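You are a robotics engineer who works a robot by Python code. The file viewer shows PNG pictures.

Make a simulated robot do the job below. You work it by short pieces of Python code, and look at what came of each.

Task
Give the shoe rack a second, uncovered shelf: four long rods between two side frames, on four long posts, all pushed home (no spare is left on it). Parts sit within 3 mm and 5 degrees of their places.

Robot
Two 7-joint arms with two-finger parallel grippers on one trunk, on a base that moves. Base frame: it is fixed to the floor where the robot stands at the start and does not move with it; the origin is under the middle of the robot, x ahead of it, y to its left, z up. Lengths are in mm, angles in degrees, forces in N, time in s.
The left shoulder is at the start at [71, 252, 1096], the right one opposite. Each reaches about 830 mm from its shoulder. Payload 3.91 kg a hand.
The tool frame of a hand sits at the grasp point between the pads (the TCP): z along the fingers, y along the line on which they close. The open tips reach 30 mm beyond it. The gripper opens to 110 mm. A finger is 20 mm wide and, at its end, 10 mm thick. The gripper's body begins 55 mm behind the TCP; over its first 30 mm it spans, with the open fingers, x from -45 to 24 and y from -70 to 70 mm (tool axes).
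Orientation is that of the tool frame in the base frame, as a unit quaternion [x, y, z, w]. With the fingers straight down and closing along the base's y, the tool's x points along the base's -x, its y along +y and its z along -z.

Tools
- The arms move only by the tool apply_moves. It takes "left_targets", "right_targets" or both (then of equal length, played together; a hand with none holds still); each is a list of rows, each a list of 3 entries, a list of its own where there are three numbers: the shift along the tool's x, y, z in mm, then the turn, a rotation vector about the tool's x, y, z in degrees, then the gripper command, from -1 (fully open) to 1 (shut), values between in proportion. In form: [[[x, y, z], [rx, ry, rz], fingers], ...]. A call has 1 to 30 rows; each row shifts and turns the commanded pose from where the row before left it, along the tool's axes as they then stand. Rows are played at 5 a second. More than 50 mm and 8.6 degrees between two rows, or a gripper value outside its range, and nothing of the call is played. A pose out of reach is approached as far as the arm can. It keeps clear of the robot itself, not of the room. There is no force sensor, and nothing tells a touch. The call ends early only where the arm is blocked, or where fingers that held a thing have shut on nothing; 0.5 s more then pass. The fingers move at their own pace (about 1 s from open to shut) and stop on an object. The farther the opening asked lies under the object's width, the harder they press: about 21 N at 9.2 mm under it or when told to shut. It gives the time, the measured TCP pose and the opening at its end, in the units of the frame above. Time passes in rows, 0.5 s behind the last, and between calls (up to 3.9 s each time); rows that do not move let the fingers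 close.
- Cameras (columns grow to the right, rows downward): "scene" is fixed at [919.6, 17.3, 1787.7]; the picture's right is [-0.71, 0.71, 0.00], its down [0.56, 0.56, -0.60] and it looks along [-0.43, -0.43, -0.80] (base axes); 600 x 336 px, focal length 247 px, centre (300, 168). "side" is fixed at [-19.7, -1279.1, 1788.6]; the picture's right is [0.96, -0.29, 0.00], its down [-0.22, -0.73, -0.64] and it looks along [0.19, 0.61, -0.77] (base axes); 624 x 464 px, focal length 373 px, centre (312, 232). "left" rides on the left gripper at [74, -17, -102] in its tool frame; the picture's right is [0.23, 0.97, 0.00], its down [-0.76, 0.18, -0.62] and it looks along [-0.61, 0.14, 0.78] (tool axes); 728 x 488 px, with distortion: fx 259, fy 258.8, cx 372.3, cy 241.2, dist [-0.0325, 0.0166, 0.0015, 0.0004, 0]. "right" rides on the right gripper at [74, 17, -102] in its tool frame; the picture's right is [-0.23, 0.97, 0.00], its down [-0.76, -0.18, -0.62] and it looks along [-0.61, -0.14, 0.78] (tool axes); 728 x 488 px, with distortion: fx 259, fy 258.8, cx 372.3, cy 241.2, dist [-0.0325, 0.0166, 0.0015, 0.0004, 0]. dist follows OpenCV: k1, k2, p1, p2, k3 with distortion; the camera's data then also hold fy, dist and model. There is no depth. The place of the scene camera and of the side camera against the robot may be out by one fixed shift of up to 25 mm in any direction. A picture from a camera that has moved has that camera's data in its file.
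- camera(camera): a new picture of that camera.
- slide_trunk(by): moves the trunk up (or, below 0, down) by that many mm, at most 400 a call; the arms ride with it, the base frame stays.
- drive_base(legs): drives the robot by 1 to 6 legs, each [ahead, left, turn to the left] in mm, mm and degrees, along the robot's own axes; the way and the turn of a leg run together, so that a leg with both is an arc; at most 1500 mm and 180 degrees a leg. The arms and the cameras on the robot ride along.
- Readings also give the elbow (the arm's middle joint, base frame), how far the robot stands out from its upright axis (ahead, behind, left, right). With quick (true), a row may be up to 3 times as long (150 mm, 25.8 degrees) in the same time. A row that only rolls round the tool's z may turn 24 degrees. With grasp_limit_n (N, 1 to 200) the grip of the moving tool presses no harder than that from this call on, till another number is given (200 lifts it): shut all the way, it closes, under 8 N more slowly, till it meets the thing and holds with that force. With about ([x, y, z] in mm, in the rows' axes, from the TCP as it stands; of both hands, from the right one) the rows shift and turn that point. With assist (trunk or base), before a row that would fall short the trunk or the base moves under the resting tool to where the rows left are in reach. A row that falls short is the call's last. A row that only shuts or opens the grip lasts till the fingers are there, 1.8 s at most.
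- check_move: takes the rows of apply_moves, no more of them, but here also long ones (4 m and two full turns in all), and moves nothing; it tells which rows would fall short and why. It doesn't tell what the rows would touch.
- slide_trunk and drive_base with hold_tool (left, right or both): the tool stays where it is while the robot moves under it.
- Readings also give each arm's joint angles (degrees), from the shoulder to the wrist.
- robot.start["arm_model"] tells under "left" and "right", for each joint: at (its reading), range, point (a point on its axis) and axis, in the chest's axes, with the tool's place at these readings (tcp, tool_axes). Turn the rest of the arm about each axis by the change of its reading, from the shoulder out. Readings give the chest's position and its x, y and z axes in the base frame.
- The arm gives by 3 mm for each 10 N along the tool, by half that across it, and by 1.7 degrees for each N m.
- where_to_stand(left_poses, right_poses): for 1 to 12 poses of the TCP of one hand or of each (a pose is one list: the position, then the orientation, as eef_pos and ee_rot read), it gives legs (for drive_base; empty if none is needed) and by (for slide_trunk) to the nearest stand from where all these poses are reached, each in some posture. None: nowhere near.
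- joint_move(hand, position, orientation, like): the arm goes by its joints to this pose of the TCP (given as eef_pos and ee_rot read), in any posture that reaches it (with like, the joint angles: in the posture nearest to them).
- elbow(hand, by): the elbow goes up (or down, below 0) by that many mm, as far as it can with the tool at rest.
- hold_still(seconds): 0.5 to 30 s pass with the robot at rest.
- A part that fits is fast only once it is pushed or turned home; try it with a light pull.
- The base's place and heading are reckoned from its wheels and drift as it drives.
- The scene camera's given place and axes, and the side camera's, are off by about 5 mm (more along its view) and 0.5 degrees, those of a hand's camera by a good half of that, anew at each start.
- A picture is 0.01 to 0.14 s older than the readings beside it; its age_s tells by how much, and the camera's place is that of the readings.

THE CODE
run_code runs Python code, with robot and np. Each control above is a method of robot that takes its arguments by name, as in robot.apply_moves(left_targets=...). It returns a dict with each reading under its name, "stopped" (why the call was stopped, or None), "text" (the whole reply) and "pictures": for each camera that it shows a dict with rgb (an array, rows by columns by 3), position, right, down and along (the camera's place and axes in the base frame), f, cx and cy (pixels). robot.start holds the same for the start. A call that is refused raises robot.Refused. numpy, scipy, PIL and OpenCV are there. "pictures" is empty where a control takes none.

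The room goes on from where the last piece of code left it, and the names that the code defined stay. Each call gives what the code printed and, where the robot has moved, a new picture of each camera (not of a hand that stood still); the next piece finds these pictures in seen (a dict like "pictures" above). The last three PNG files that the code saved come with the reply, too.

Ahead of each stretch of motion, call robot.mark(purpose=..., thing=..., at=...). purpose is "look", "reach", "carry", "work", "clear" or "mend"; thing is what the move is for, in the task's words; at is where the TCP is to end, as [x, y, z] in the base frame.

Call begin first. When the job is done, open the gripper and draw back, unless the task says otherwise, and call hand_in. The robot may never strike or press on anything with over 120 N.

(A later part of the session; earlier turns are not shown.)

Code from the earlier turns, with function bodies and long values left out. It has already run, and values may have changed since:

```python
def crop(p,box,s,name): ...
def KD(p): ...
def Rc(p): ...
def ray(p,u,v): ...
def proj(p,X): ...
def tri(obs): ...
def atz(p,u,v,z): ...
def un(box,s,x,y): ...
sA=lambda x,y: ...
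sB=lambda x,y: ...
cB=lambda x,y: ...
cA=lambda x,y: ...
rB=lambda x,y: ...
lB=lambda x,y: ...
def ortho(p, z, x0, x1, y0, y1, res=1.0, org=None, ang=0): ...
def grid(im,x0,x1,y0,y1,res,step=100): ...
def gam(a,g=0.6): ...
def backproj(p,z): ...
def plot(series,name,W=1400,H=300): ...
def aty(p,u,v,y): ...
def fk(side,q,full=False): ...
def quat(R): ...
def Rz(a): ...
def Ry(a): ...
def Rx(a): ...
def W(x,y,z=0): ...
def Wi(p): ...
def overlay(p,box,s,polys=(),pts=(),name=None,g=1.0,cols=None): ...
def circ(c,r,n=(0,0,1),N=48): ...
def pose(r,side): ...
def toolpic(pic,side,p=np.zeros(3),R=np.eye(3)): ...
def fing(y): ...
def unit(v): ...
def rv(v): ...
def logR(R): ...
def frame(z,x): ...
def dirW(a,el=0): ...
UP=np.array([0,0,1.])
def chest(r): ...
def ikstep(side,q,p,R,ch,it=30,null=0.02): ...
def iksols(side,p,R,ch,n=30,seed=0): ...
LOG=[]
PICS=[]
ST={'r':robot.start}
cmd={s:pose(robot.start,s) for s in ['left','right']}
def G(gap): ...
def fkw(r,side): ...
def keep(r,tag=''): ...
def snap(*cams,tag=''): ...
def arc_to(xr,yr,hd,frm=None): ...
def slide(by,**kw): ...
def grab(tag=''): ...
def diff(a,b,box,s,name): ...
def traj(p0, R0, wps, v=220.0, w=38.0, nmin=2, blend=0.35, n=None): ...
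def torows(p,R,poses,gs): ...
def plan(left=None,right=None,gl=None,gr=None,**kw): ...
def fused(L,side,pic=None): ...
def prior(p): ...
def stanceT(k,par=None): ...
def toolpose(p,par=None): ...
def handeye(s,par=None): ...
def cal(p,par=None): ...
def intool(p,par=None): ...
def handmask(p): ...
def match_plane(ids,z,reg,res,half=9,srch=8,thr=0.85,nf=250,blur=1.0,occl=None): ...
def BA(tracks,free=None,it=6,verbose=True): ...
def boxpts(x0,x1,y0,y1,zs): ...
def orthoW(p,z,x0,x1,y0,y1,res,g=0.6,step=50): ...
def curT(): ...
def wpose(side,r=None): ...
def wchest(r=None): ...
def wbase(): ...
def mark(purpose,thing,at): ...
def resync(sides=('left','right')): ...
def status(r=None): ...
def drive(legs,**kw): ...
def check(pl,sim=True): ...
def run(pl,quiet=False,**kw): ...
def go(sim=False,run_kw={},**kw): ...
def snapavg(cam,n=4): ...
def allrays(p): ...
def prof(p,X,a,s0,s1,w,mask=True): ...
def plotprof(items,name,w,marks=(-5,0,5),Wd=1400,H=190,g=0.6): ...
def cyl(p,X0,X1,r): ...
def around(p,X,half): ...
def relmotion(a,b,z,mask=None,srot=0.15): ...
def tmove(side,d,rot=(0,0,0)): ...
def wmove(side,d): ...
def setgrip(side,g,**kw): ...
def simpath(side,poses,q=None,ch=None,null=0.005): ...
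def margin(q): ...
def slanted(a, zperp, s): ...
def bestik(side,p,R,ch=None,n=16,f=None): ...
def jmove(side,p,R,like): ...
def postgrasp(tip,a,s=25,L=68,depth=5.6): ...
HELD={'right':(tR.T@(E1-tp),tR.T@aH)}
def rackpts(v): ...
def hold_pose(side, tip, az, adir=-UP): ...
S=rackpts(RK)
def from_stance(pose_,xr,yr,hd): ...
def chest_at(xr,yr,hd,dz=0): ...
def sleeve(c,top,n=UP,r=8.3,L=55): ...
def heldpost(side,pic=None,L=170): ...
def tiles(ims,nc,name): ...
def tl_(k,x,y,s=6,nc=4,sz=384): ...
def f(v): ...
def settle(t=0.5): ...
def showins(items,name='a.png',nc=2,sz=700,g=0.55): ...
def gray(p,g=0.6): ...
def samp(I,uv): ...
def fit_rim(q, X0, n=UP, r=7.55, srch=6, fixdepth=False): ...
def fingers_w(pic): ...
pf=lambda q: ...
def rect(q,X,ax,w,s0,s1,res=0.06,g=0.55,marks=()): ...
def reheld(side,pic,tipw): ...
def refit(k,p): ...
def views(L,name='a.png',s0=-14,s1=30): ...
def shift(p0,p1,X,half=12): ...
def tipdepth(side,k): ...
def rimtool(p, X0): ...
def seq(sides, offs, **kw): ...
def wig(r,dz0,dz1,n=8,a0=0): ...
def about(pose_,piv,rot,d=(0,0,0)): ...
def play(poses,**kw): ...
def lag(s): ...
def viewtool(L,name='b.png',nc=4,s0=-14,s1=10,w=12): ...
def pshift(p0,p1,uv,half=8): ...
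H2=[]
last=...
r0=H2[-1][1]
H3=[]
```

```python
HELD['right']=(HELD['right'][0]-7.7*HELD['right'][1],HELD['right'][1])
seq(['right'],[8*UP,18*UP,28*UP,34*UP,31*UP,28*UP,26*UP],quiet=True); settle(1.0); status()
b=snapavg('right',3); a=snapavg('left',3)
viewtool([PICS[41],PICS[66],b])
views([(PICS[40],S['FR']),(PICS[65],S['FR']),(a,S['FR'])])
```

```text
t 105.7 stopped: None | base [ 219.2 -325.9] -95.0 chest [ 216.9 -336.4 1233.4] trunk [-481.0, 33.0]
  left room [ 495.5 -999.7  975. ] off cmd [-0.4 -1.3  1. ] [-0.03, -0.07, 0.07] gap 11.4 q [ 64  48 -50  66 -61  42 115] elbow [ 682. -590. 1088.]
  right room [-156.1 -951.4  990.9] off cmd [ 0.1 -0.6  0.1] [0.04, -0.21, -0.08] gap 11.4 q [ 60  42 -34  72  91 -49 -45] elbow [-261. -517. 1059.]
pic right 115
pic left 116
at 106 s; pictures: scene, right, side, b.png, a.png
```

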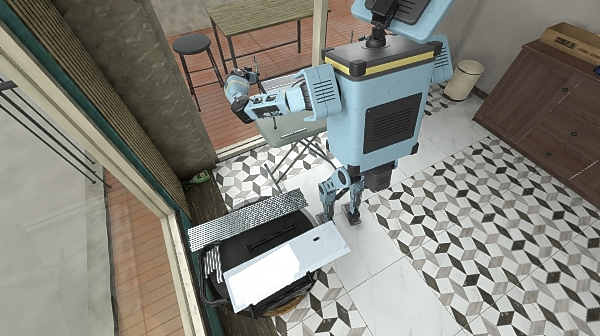

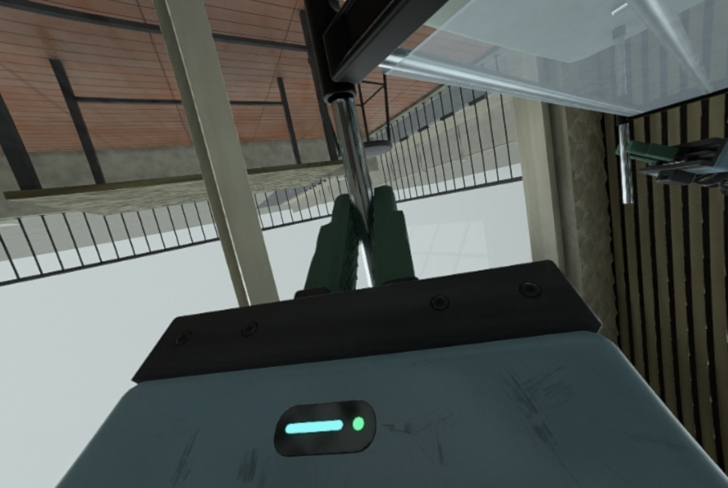

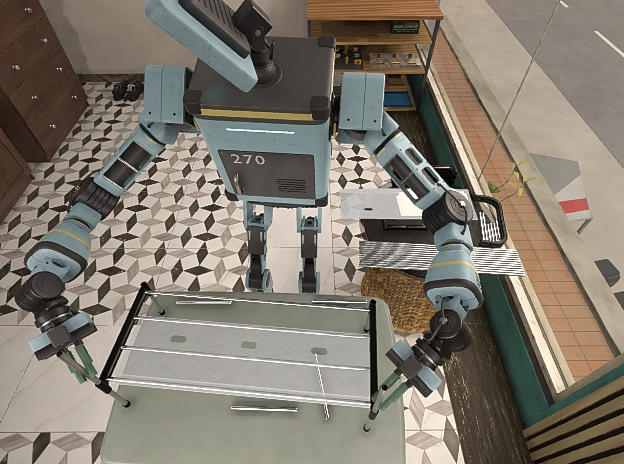

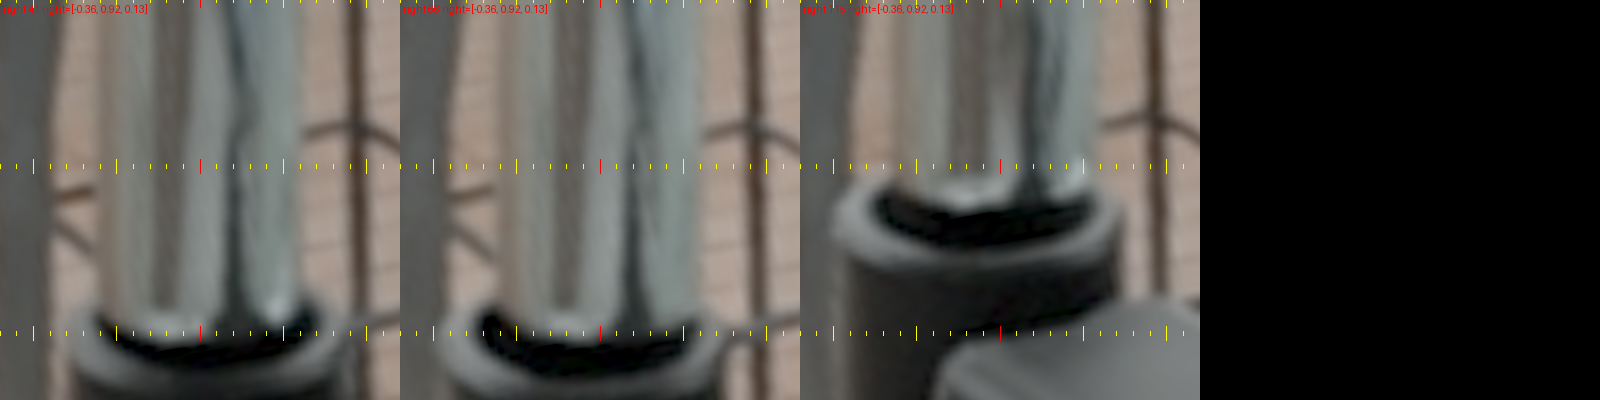

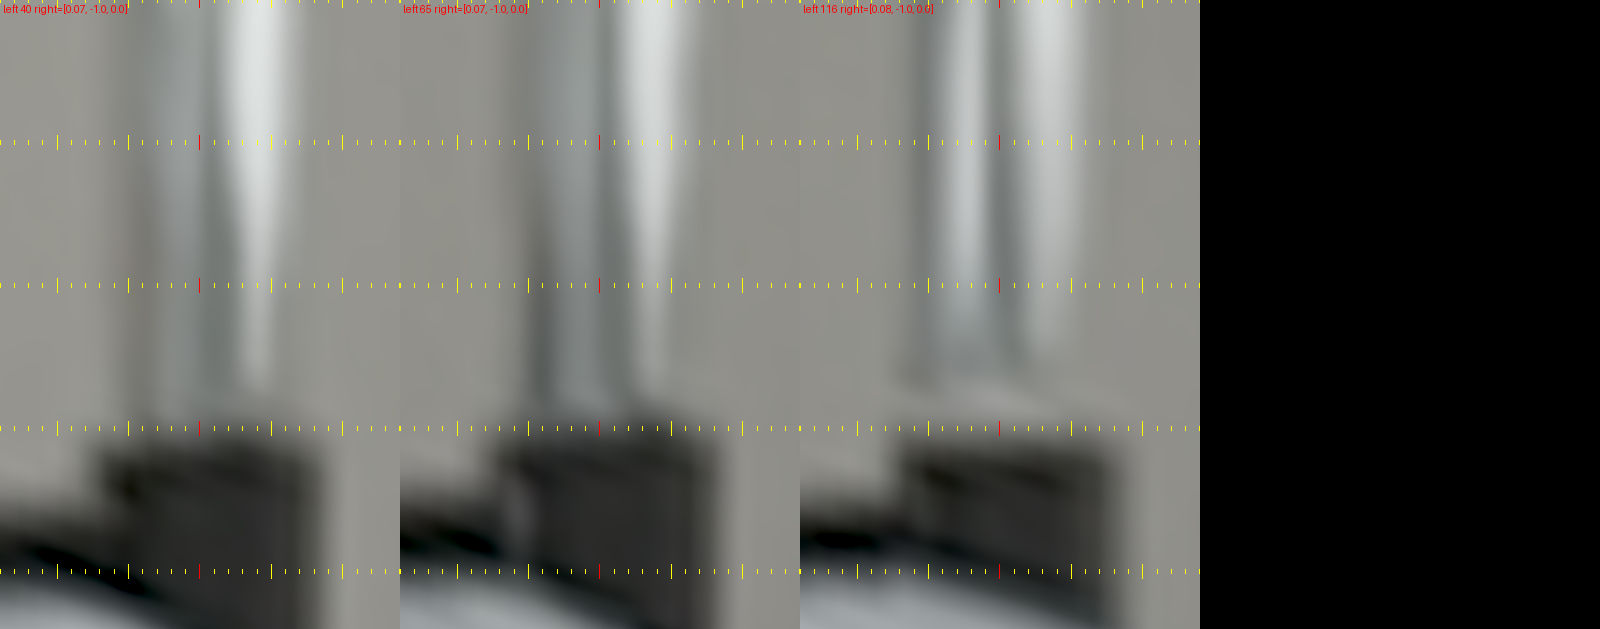

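```python
d=-0.75*dirW(30)
seq(['right'],[d,d-1*UP,d-2*UP,d-3.5*UP,d-5*UP,d-7*UP],quiet=True); print(lag('right'))
b=snapavg('right',2); H3=[b]
if lag('right')<1.5:
    seq(['right'],[-7*UP,-14*UP,-19*UP,-22*UP,-24.5*UP],quiet=True); settle(1.0); r0=snapavg('right',2); H3.append(r0); print(lag('right'))
    for dz in (lag('right'),1.2,1.2):
        seq(['right'],[dz*UP],quiet=True); settle(); b=snapavg('right',2); H3.append(b)
        print(round(lag('right'),1),np.round(Wi(logR(wpose('right')[1]@cmd['right'][1].T)),2).tolist(),np.round(shift(r0,b,S['FR']-10*UP,14),2).tolist(),round(wpose('right')[0][2],1))
viewtool(H3,s0=-6,s1=32,nc=5,w=10)
```

```text
2.6167983983089016
pic right 117
at 107 s; pictures: scene, right, side, b.png
```

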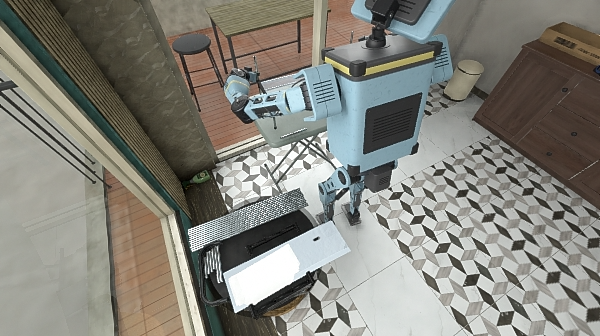

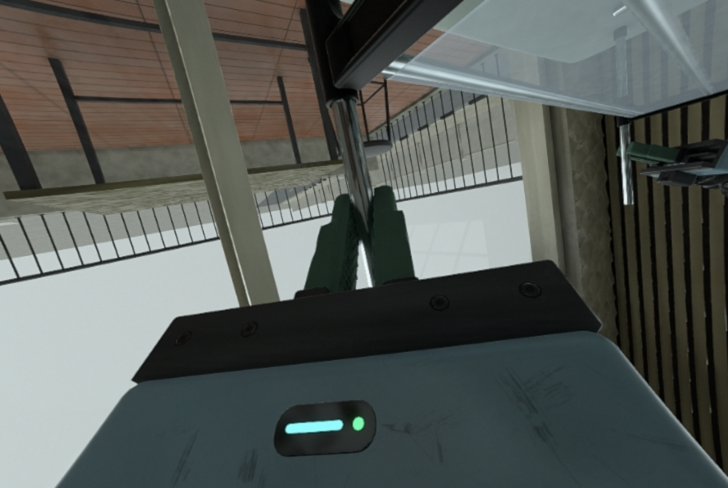

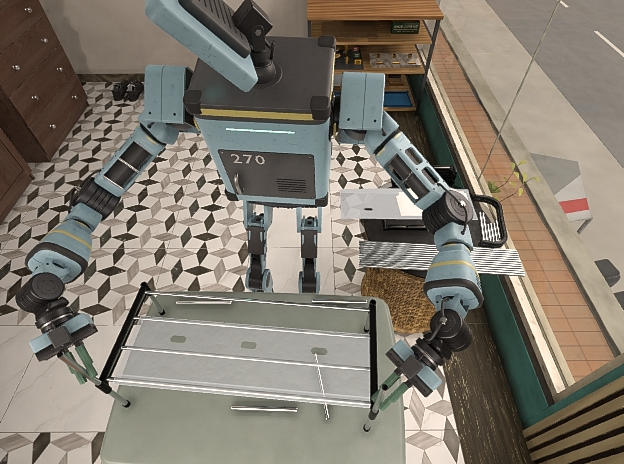

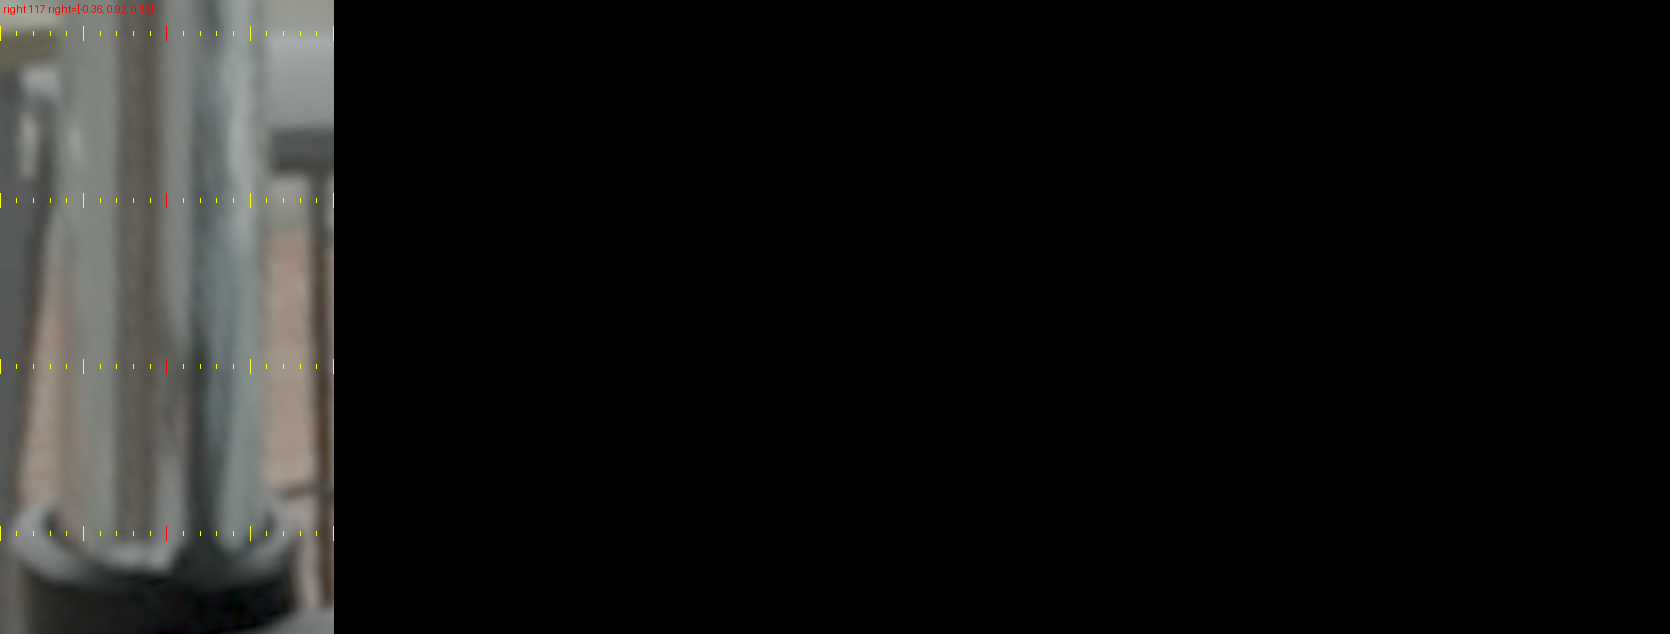

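```python
d=-0.35*dirW(30)+0.8*dirW(-60)
seq(['right'],[4*UP,d+5.5*UP,d+4.5*UP,d+3.3*UP,d+2*UP,d+0*UP],quiet=True); print(lag('right'))
b=snapavg('right',2); H3=[b]
if lag('right')<1.5:
    seq(['right'],[-7*UP,-14*UP,-19*UP,-22*UP,-25*UP],quiet=True); settle(1.0); r0=snapavg('right',2); H3.append(r0); print(lag('right'))
    for dz in (lag('right'),1.2,1.2):
        seq(['right'],[dz*UP],quiet=True); settle(); b=snapavg('right',2); H3.append(b)
        print(round(lag('right'),1),np.round(Wi(logR(wpose('right')[1]@cmd['right'][1].T)),2).tolist(),np.round(shift(r0,b,S['FR']-10*UP,14),2).tolist(),round(wpose('right')[0][2],1))
viewtool(H3,s0=-6,s1=32,nc=5,w=10)
```

```text
2.344377717577686
pic right 118
at 109 s; pictures: scene, side, b.png
```

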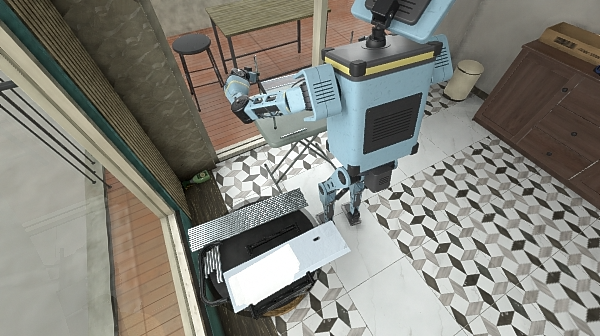

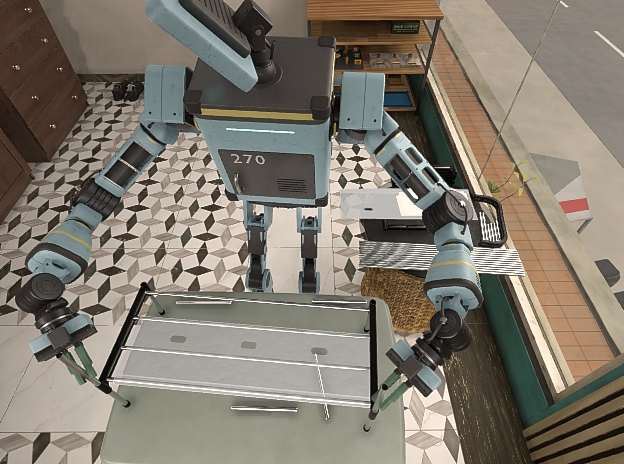

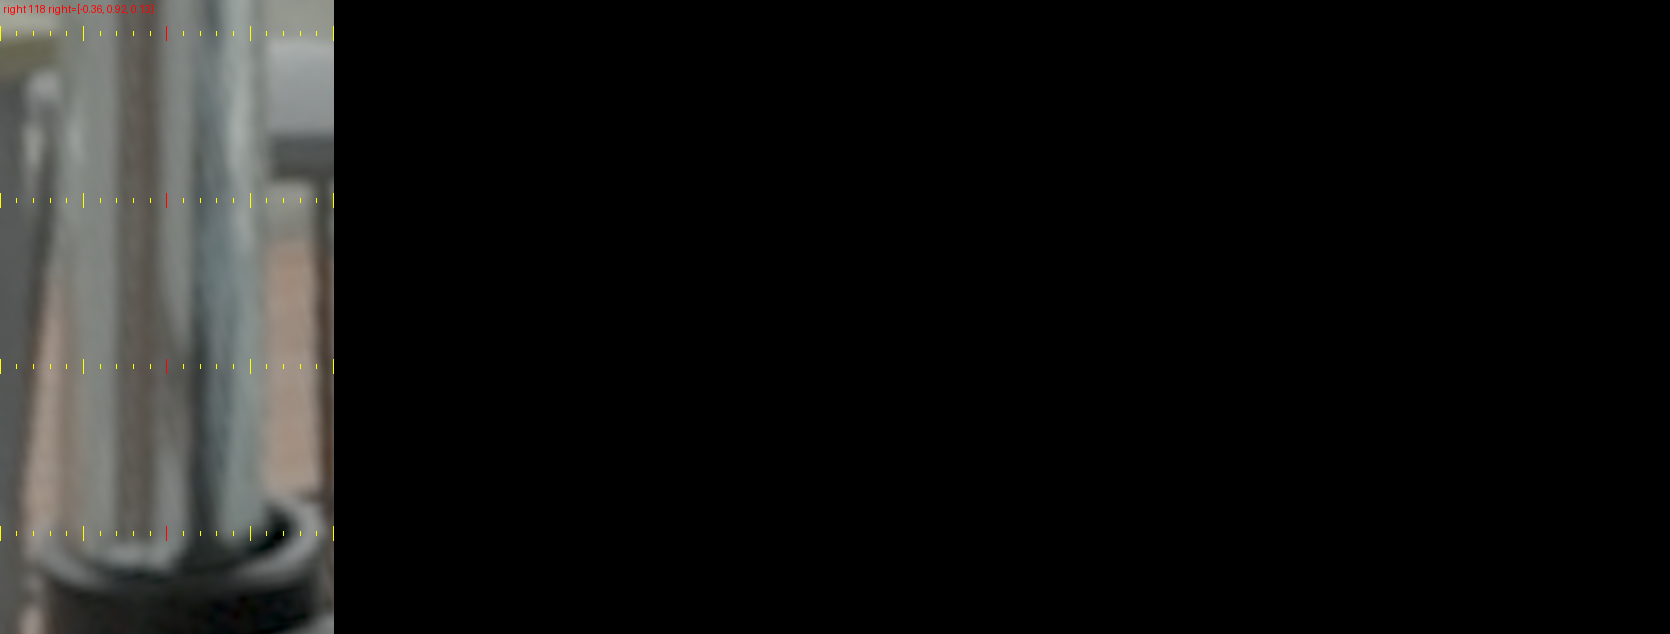

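```python
def tap(s,d,**kw):
    seq([s],[4*UP,d+5.5*UP,d+4.5*UP,d+3.3*UP,d+2*UP,d+0*UP],quiet=True,**kw); print('lag',round(lag(s),1)); return lag(s)<1.3
ok=tap('right',0.8*dirW(30))
b=snapavg('right',2); H3=[b]
if ok:
    seq(['right'],[-7*UP,-14*UP,-19*UP,-22*UP,-25.5*UP],quiet=True); settle(1.0); r0=snapavg('right',2); H3.append(r0); print(lag('right'))
    for dz in (lag('right'),1.2,1.2):
        seq(['right'],[dz*UP],quiet=True); settle(); b=snapavg('right',2); H3.append(b)
        print(round(lag('right'),1),np.round(Wi(logR(wpose('right')[1]@cmd['right'][1].T)),2).tolist(),np.round(shift(r0,b,S['FR']-10*UP,14),2).tolist(),round(wpose('right')[0][2],1))
viewtool(H3,s0=-6,s1=32,nc=5,w=10)
```

```text
lag 2.9
pic right 119
at 110 s; pictures: scene, side, b.png
```

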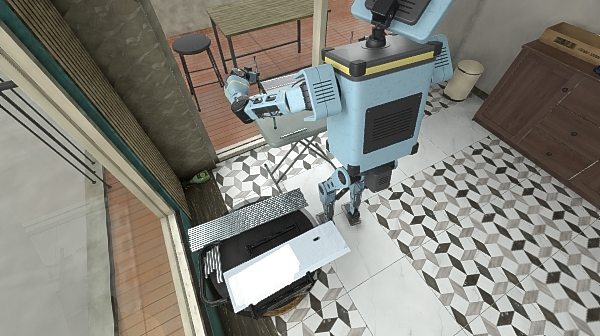

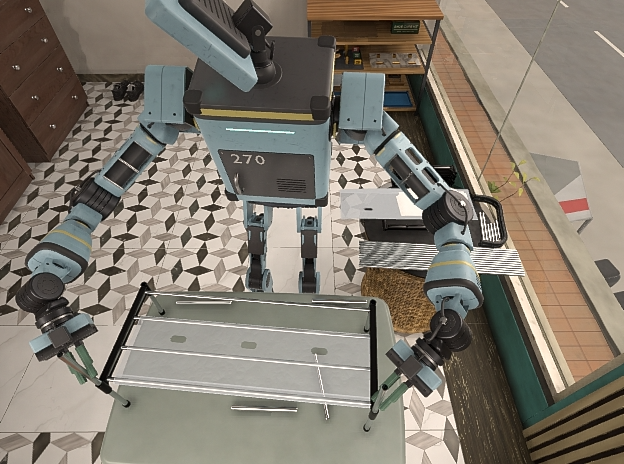

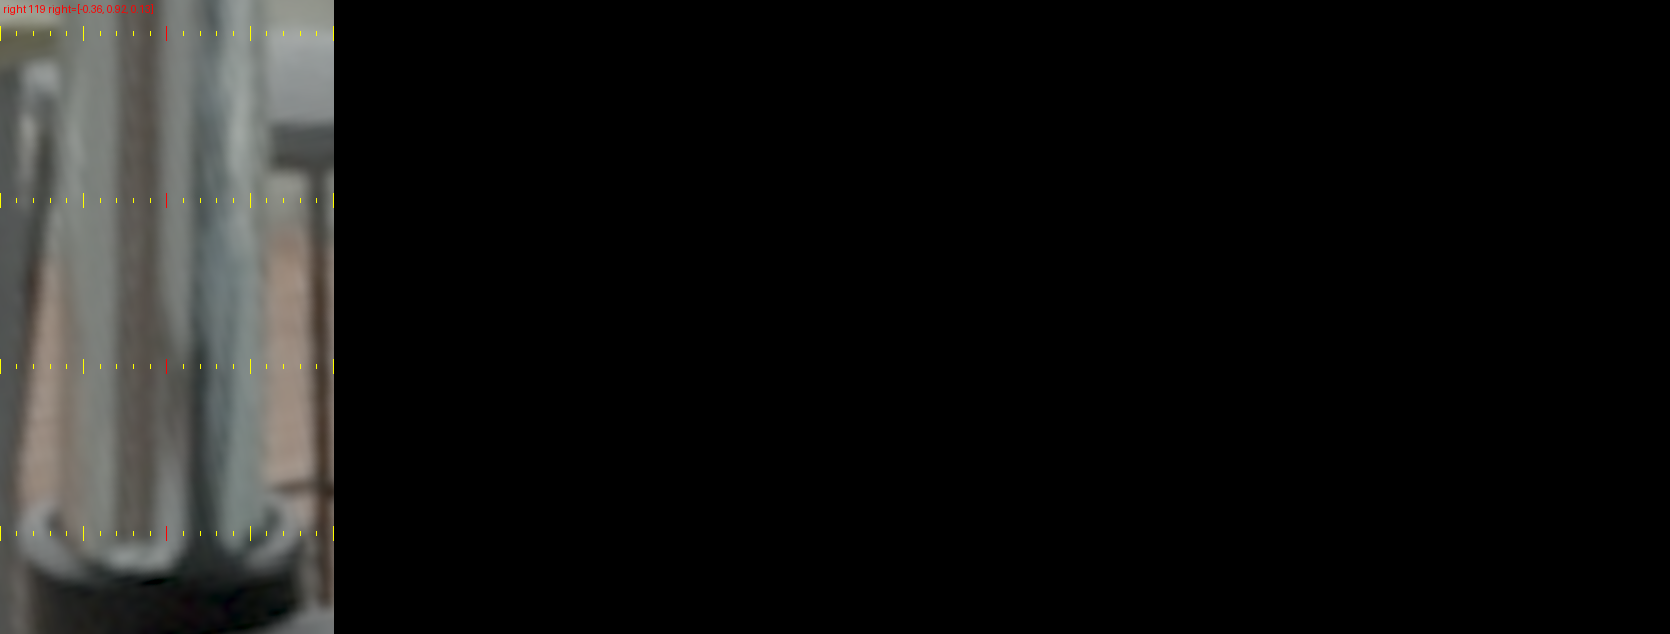

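```python
settle(); b=snapavg('right',4); a=snapavg('left',4); status()
for i in (115,117,118,119): print(i,np.round(shift(b,PICS[i],S['FR']-14*UP,14),2).tolist())
tiles([rect(intool(p),HELD['right'][0],-HELD['right'][1],11,-8,6,0.04,g=0.5) for p in [PICS[115],PICS[117],PICS[118],b]]+[rect(cal(a),S['FR'],UP,14,-10,14,0.07),rect(cal(109),S['FR'],UP,14,-10,14,0.07)],3,'b.png')
for L in LOG[-7:]: print(L['clock'],L['right_joint angles'],Wi(wpose('right',L)[0]),L['chest position'])
```

```text
pic right 120
pic left 121
t 110.5 stopped: None | base [ 219.2 -325.9] -95.0 chest [ 217.  -336.  1233.4] trunk [-481.0, 33.0]
  left room [ 495.5 -999.4  974.8] off cmd [-0.4 -1.   0.8] [0.04, -0.08, -0.11] gap 11.4 q [ 64  48 -50  66 -61  42 115] elbow [ 682. -590. 1088.]
  right room [-155.8 -951.9  986.9] off cmd [ 0.3 -0.2  3. ] [-0.17, -0.36, -0.06] gap 11.4 q [ 59  42 -33  71  91 -49 -46] elbow [-260. -514. 1061.]
115 [1.0, 3.49]
117 [0.29, 0.12]
118 [-1.17, 0.49]
119 [0.01, 0.0]
102.8 [57.8, 40.9, -33.8, 69.2, 92.0, -47.4, -48.6] [-155.4 -950.3  963.5] [114.4, -388.2, 1233.4]
104.7 [59.5, 42.2, -33.7, 71.7, 90.8, -49.0, -44.8] [-156.1 -951.5  990.9] [114.4, -388.2, 1233.4]
105.7 [59.5, 42.2, -33.7, 71.7, 90.8, -49.0, -44.8] [-156.1 -951.4  990.9] [114.4, -388.1, 1233.4]
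107.1 [59.1, 41.8, -33.4, 70.9, 91.2, -48.7, -46.0] [-156.7 -951.4  986.5] [114.9, -387.6, 1233.6]
108.5 [59.3, 41.5, -33.3, 70.4, 91.1, -48.9, -46.2] [-157.4 -952.8  986.2] [114.8, -387.6, 1233.5]
110.0 [59.1, 41.7, -33.3, 71.0, 90.9, -48.9, -45.7] [-155.6 -951.9  986.7] [114.7, -387.8, 1233.5]
110.5 [59.1, 41.7, -33.2, 71.0, 90.9, -48.9, -45.8] [-155.8 -951.9  986.9] [114.7, -387.7, 1233.4]
at 111 s; pictures: scene, side, b.png
```

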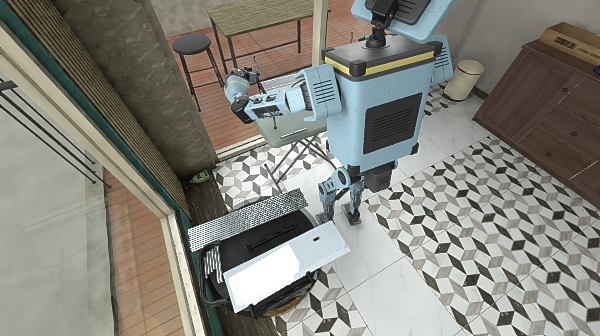

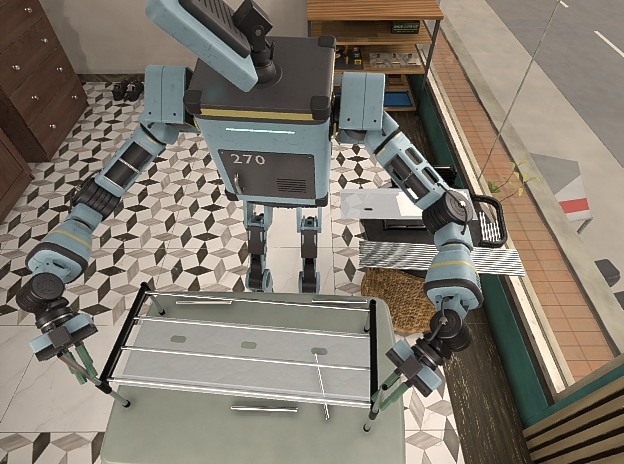

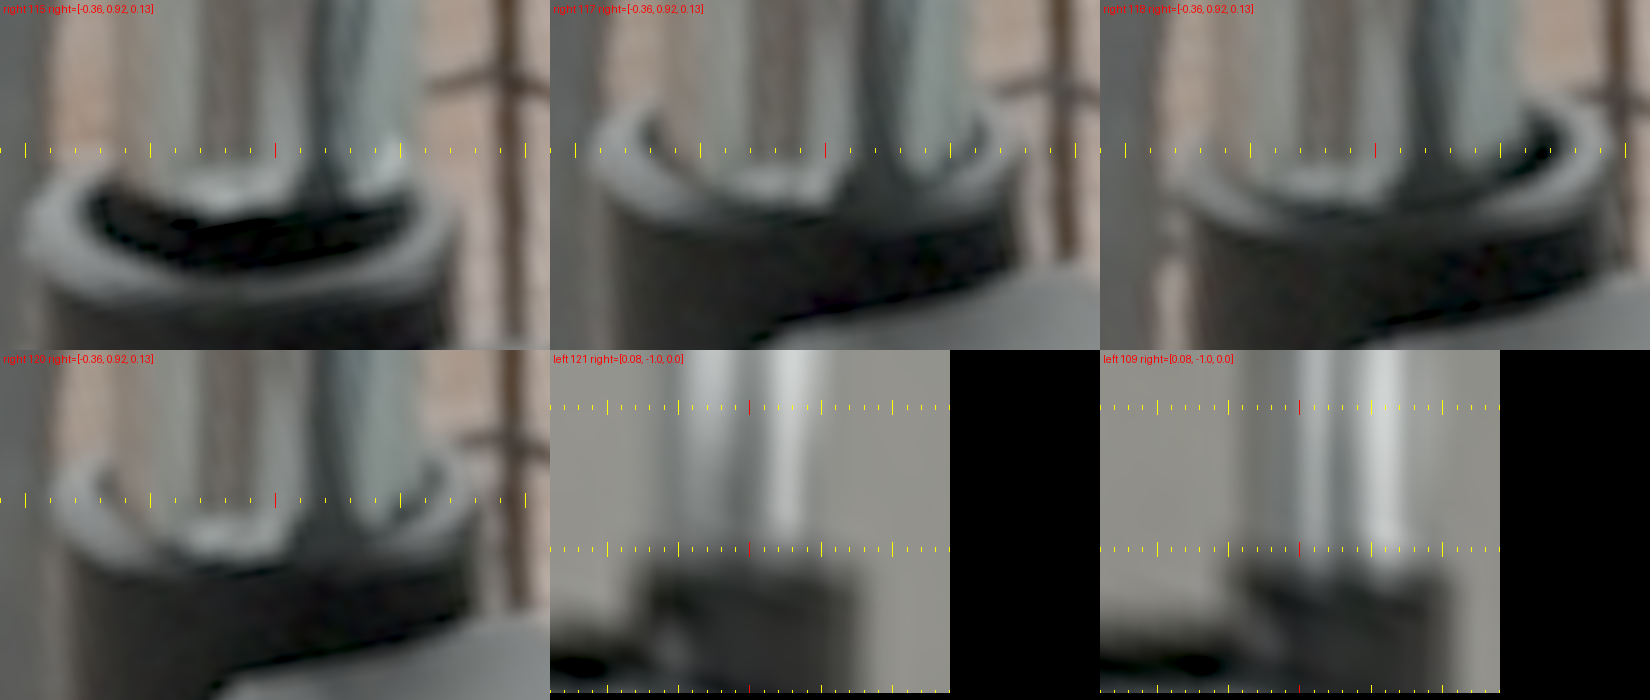

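```python
ok=tap('right',-0.05*dirW(30)+1.0*dirW(-60))
b=snapavg('right',2); H3=[b]
if ok:
    seq(['right'],[-7*UP,-14*UP,-19*UP,-22*UP,-25.5*UP],quiet=True); settle(1.0); r0=snapavg('right',2); H3.append(r0); print(lag('right'))
    for dz in (lag('right'),1.2,1.2):
        seq(['right'],[dz*UP],quiet=True); settle(); b=snapavg('right',2); H3.append(b)
        print(round(lag('right'),1),np.round(Wi(logR(wpose('right')[1]@cmd['right'][1].T)),2).tolist(),np.round(shift(r0,b,S['FR']-10*UP,14),2).tolist(),round(wpose('right')[0][2],1))
viewtool(H3,s0=-6,s1=32,nc=5,w=10)
```

```text
lag 2.9
pic right 122
at 112 s; pictures: scene, side, b.png
```

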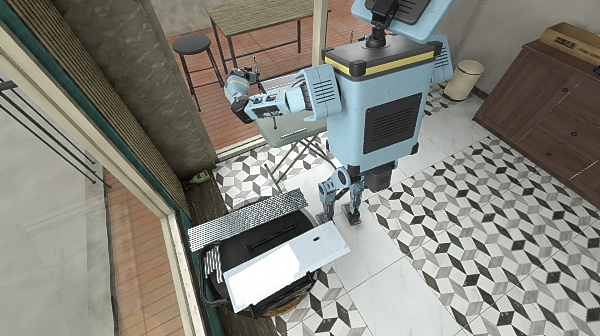

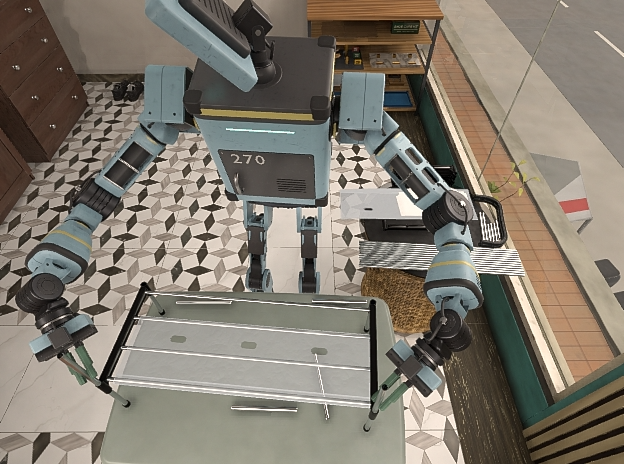

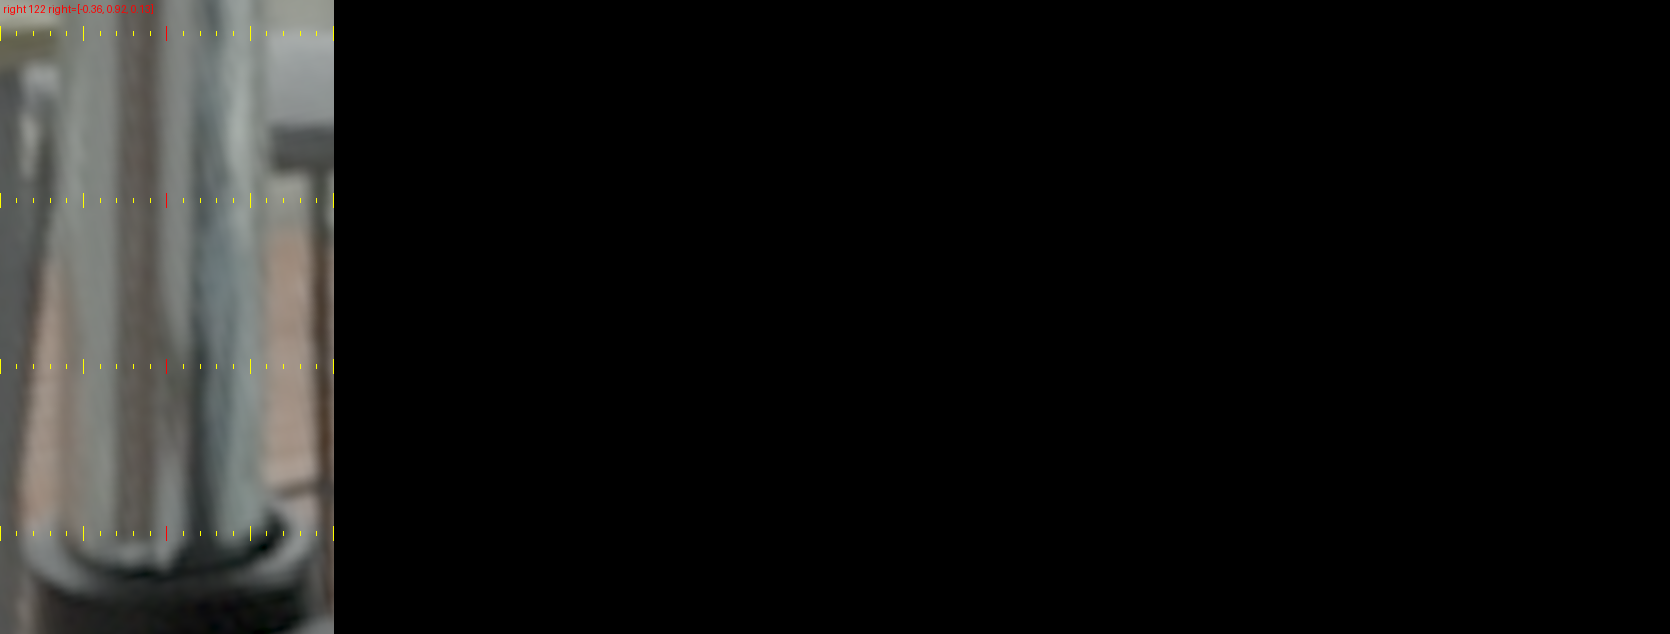

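```python
settle(); b=snapavg('right',4); a=snapavg('left',4); status()
for i in (117,118,119,122,b['id']): print(i,np.round(shift(PICS[120],PICS[i],S['FR']-14*UP,14),2).tolist())
tiles([rect(intool(p),HELD['right'][0],-HELD['right'][1],11,-8,6,0.04,g=0.5) for p in [PICS[120],b]]+[rect(cal(a),S['FR'],UP,14,-10,14,0.07),rect(cal(121),S['FR'],UP,14,-10,14,0.07)],2,'b.png')
for i in (70,77,82,88): print('L',i,np.round(shift(PICS[77],PICS[i],S['FL']-14*UP,14),2).tolist())
for i in (42,44,62): print('R',i,np.round(shift(PICS[62],PICS[i],S['FR']-14*UP,14),2).tolist())
```

```text
pic right 123
pic left 124
t 112.4 stopped: None | base [ 219.2 -325.9] -95.0 chest [ 217.  -336.  1233.4] trunk [-481.0, 33.0]
  left room [ 495.5 -999.4  974.8] off cmd [-0.4 -1.   0.8] [-0.01, -0.03, -0.02] gap 11.4 q [ 64  48 -50  66 -61  42 115] elbow [ 682. -590. 1088.]
  right room [-156.4 -953.6  986.7] off cmd [-0.7 -1.1  2.9] [-0.22, -0.3, -0.13] gap 11.4 q [ 59  41 -33  71  91 -49 -46] elbow [-262. -516. 1060.]
117 [0.29, 0.12]
118 [-1.17, 0.49]
119 [0.01, 0.0]
122 [-0.56, 0.84]
123 [-0.52, 0.76]
L 70 [0.56, 0.59]
L 77 [0.09, 0.05]
L 82 [-0.14, 1.85]
L 88 [-1.35, -0.26]
R 42 [1.99, 0.19]
R 44 [2.07, 0.47]
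R 62 [-0.05, 0.01]
at 112 s; pictures: scene, side, b.png
```

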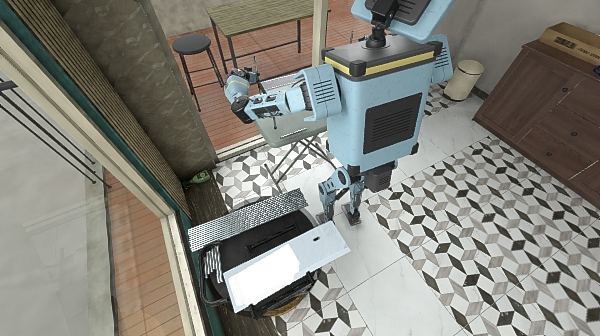

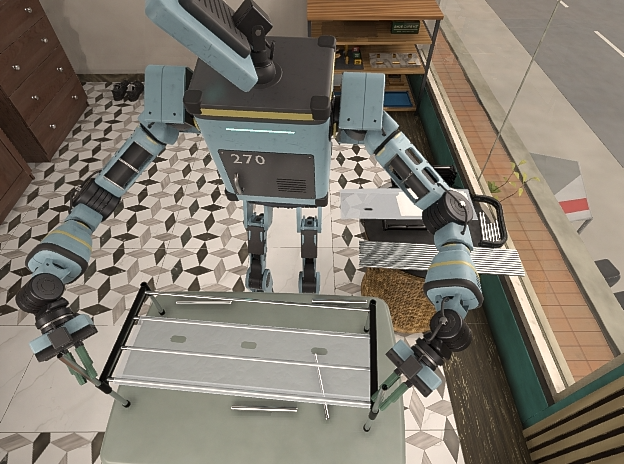

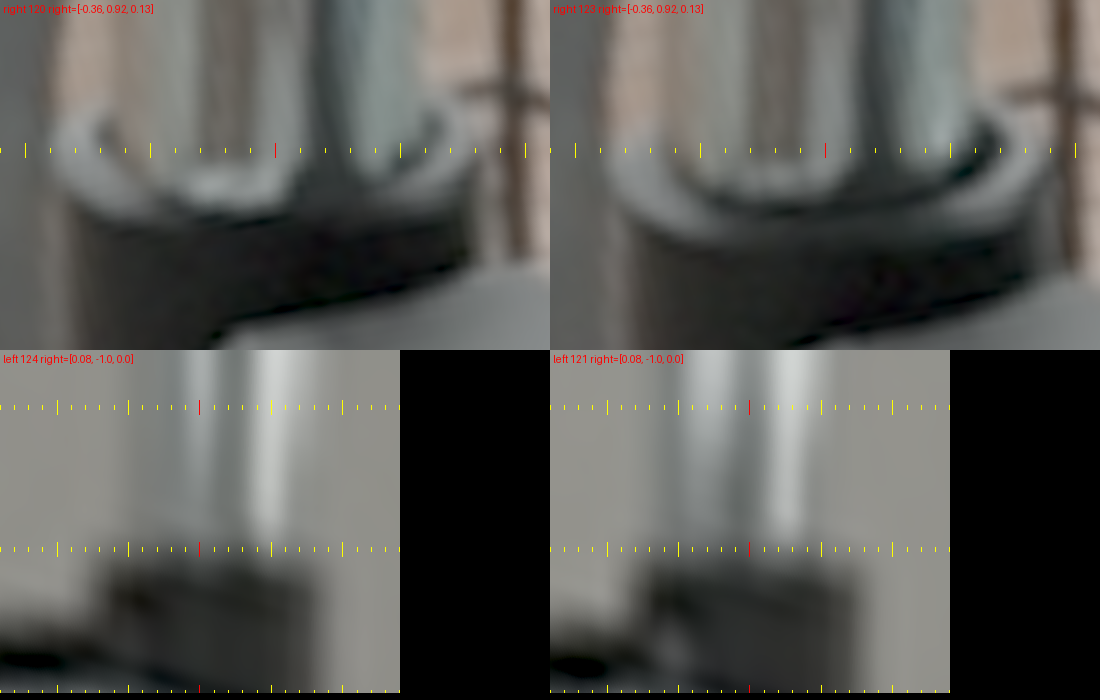

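```python
def slidein(s,dvec,unload,over=1.3,n=4):
    d=np.array(dvec,float); e=d+unit(d)*over
    seq([s],[unload*UP]+[e*(k+1)/n+(unload-0.5*(k+1)/n)*UP for k in range(n)]+[e+(unload-1.5)*UP,d+(unload-4)*UP],quiet=True); print('lag',round(lag(s),1)); return lag(s)<1.8
ok=slidein('right',0.4*dirW(30)-0.65*dirW(-60),2.7)
b=snapavg('right',2); H3=[b]; print(np.round(shift(PICS[120],b,S['FR']-14*UP,14),2).tolist())
if ok:
    seq(['right'],[-7*UP,-14*UP,-19*UP,-22*UP,-24*UP],quiet=True); settle(1.0); r0=snapavg('right',2); H3.append(r0); print(lag('right'))
    for dz in (lag('right'),1.2,1.2):
        seq(['right'],[dz*UP],quiet=True); settle(); b=snapavg('right',2); H3.append(b)
        print(round(lag('right'),1),np.round(Wi(logR(wpose('right')[1]@cmd['right'][1].T)),2).tolist(),np.round(shift(r0,b,S['FR']-10*UP,14),2).tolist(),round(wpose('right')[0][2],1))
viewtool(H3,s0=-6,s1=32,nc=5,w=10)
```

```text
lag 4.5
pic right 125
[-0.43, 0.73]
at 114 s; pictures: scene, side, b.png
```

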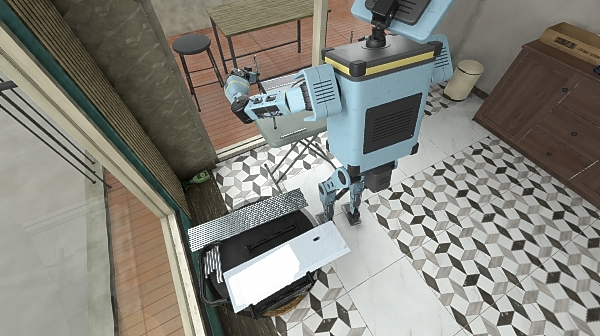

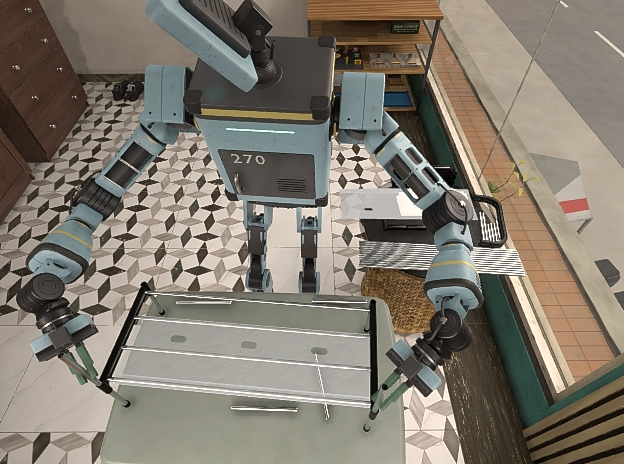

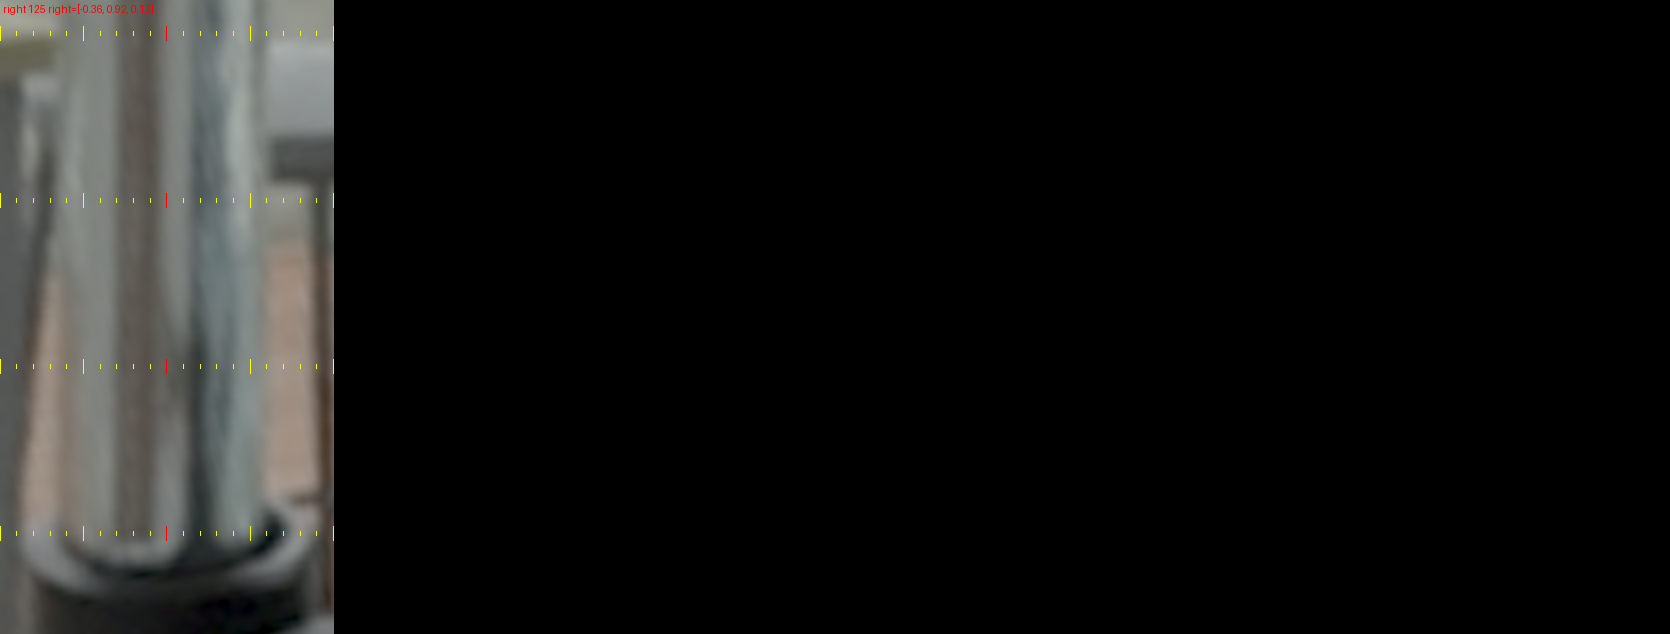

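```python
def tap(s,d,up=0.,**kw):
    seq([s],[(4+up)*UP]+[d+(z+up)*UP for z in (5.5,4.5,3.3,2,0)],quiet=True,**kw); print('lag',round(lag(s),1)); return lag(s)<1.3
def press_test(s,k,depth):
    H=[]
    seq([s],[-7*UP,-14*UP,-19*UP,-22*UP,-depth*UP],quiet=True); settle(1.0); r0=snapavg(s,2); H.append(r0); print(lag(s))
    for dz in (lag(s),1.2,1.2):
        seq([s],[dz*UP],quiet=True); settle(); b=snapavg(s,2); H.append(b)
        print(round(lag(s),1),np.round(Wi(logR(wpose(s)[1]@cmd[s][1].T)),2).tolist(),np.round(shift(r0,b,S[k]-10*UP,14),2).tolist(),round(wpose(s)[0][2],1))
    return H
ok=tap('right',-0.2*dirW(30),1.4)
b=snapavg('right',2); H3=[b]
if ok: H3+=press_test('right','FR',25.5)
else: print(np.round(shift(PICS[120],b,S['FR']-14*UP,14),2).tolist())
viewtool(H3,s0=-6,s1=32,nc=5,w=10)
```

```text
lag 3.1
pic right 126
[-0.3, 0.52]
at 116 s; pictures: scene, side, b.png
```

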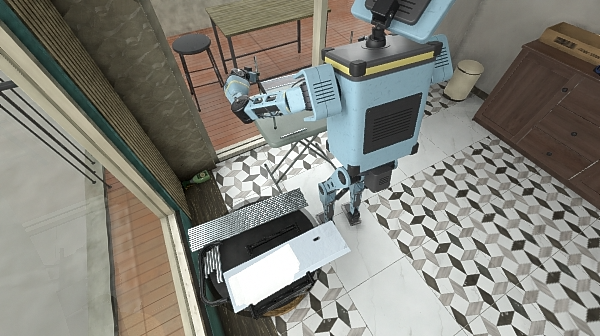

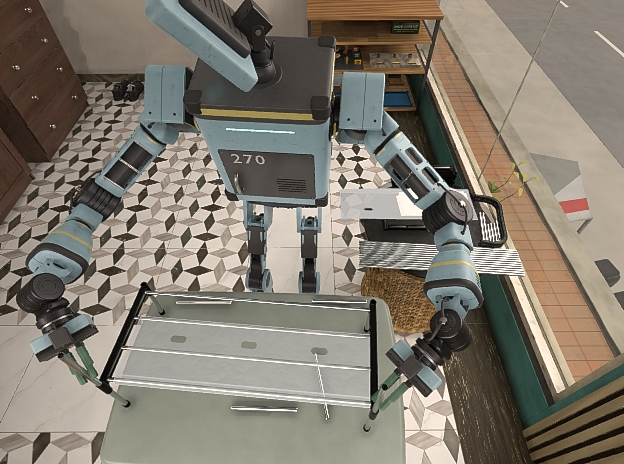

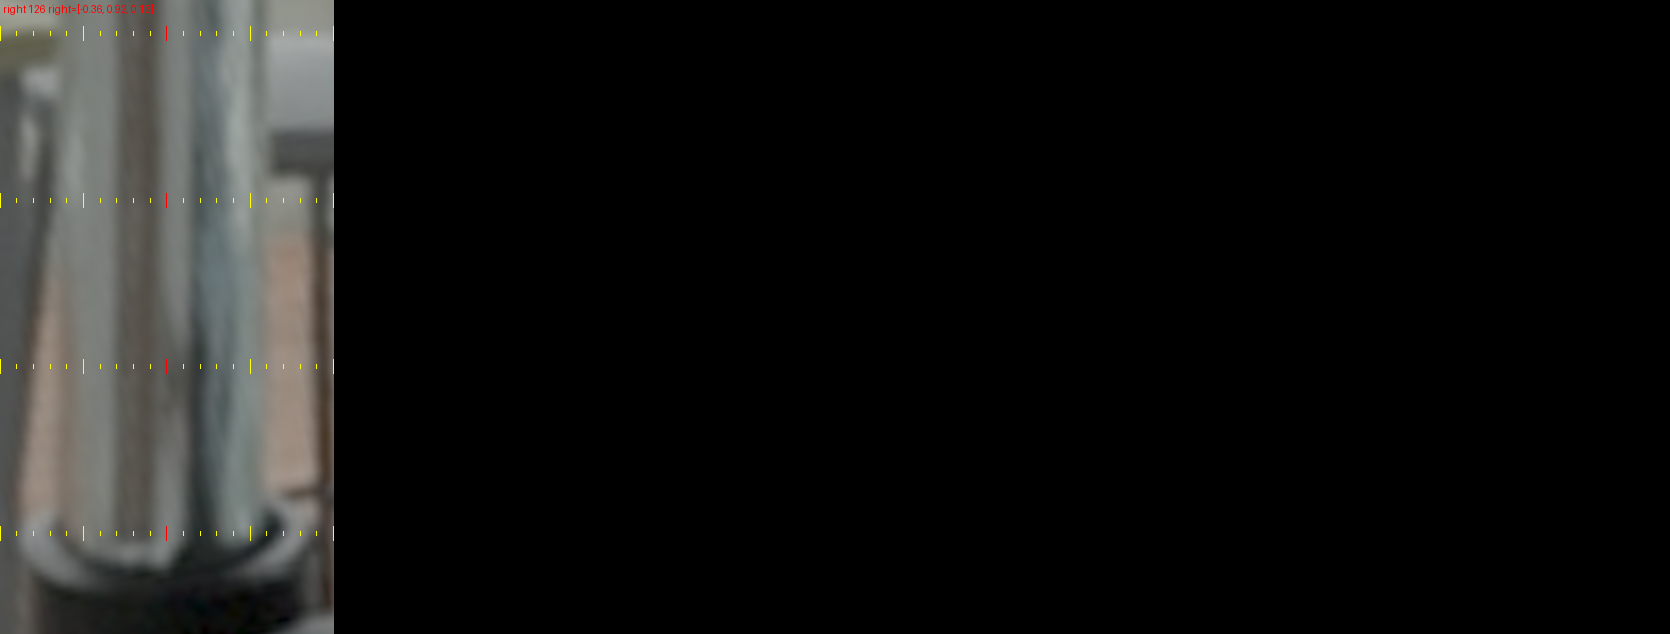

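```python
mark('work','long post',cmd['left'][0]-10*UP)
seq(['left'],[-5*UP,-9*UP,-12*UP],quiet=True); print(lag('left'))
seq(['left'],[5*UP],quiet=True); print(lag('left'))
mark('clear','long post',cmd['left'][0])
setgrip('left',G(30),quiet=True); a0=snapavg('left',3)
tgt=hold_pose('left',S['FR']+110*dirW(30)+12*UP,-150)
mark('look','long post',tgt[0])
go(left=[wmove('left',70*dirW(45)+25*UP),(W(380,-900,1010),tgt[1]),tgt],sim=True)
settle(); a=snapavg('left',4); b=snapavg('right',4)
tiles([rect(cal(a),S['FR'],UP,14,-14,20,0.05),rect(cal(b),S['FR'],UP,14,-14,20,0.05)],2,'a.png')
tiles([rect(cal(a0),S['FL'],UP,20,-60,100,0.2),rect(cal(b),S['FL'],UP,20,-15,160,0.2)],2,'b.png')
```

```text
6.246456398212899
1.2200008705016216
pic left 127
   sim left 5 [ 386. -905. 1008.] q [ 65.  56. -60.  98. -76.  29. 140.] err 0.0 elbow [ 713. -566. 1108.]
   sim left 10 [ 167. -897. 1008.] q [  59.   21.  -48.   94. -126.   44.  172.] err 0.0 elbow [ 545. -619. 1012.]
   sim left 15 [ -30. -895. 1006.] q [  63.  -12.  -46.   65. -145.   42.  171.] err 0.0 elbow [ 355. -620. 1027.]
check: 16 rows; every row is in reach
t 122.4 stopped: None | base [ 219.2 -325.9] -95.0 chest [ 217.5 -337.3 1233.4] trunk [-481.0, 33.0]
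  left room [ -32.3 -896.9 1006.5] off cmd [-2.1 -1.8  0.1] [-0.2, -0.08, -0.14] gap 30.7 q [  61  -14  -41   64 -147   43  167] elbow [ 345. -610. 1021.]
  right room [-154.1 -953.4  983.3] off cmd [ 1.7 -1.6 -0.6] [0.08, -0.21, -0.08] gap 11.4 q [ 59  41 -33  71  90 -49 -46] elbow [-258. -515. 1059.]
pic left 128
pic right 129
at 123 s; pictures: scene, left, side, a.png, b.png
```

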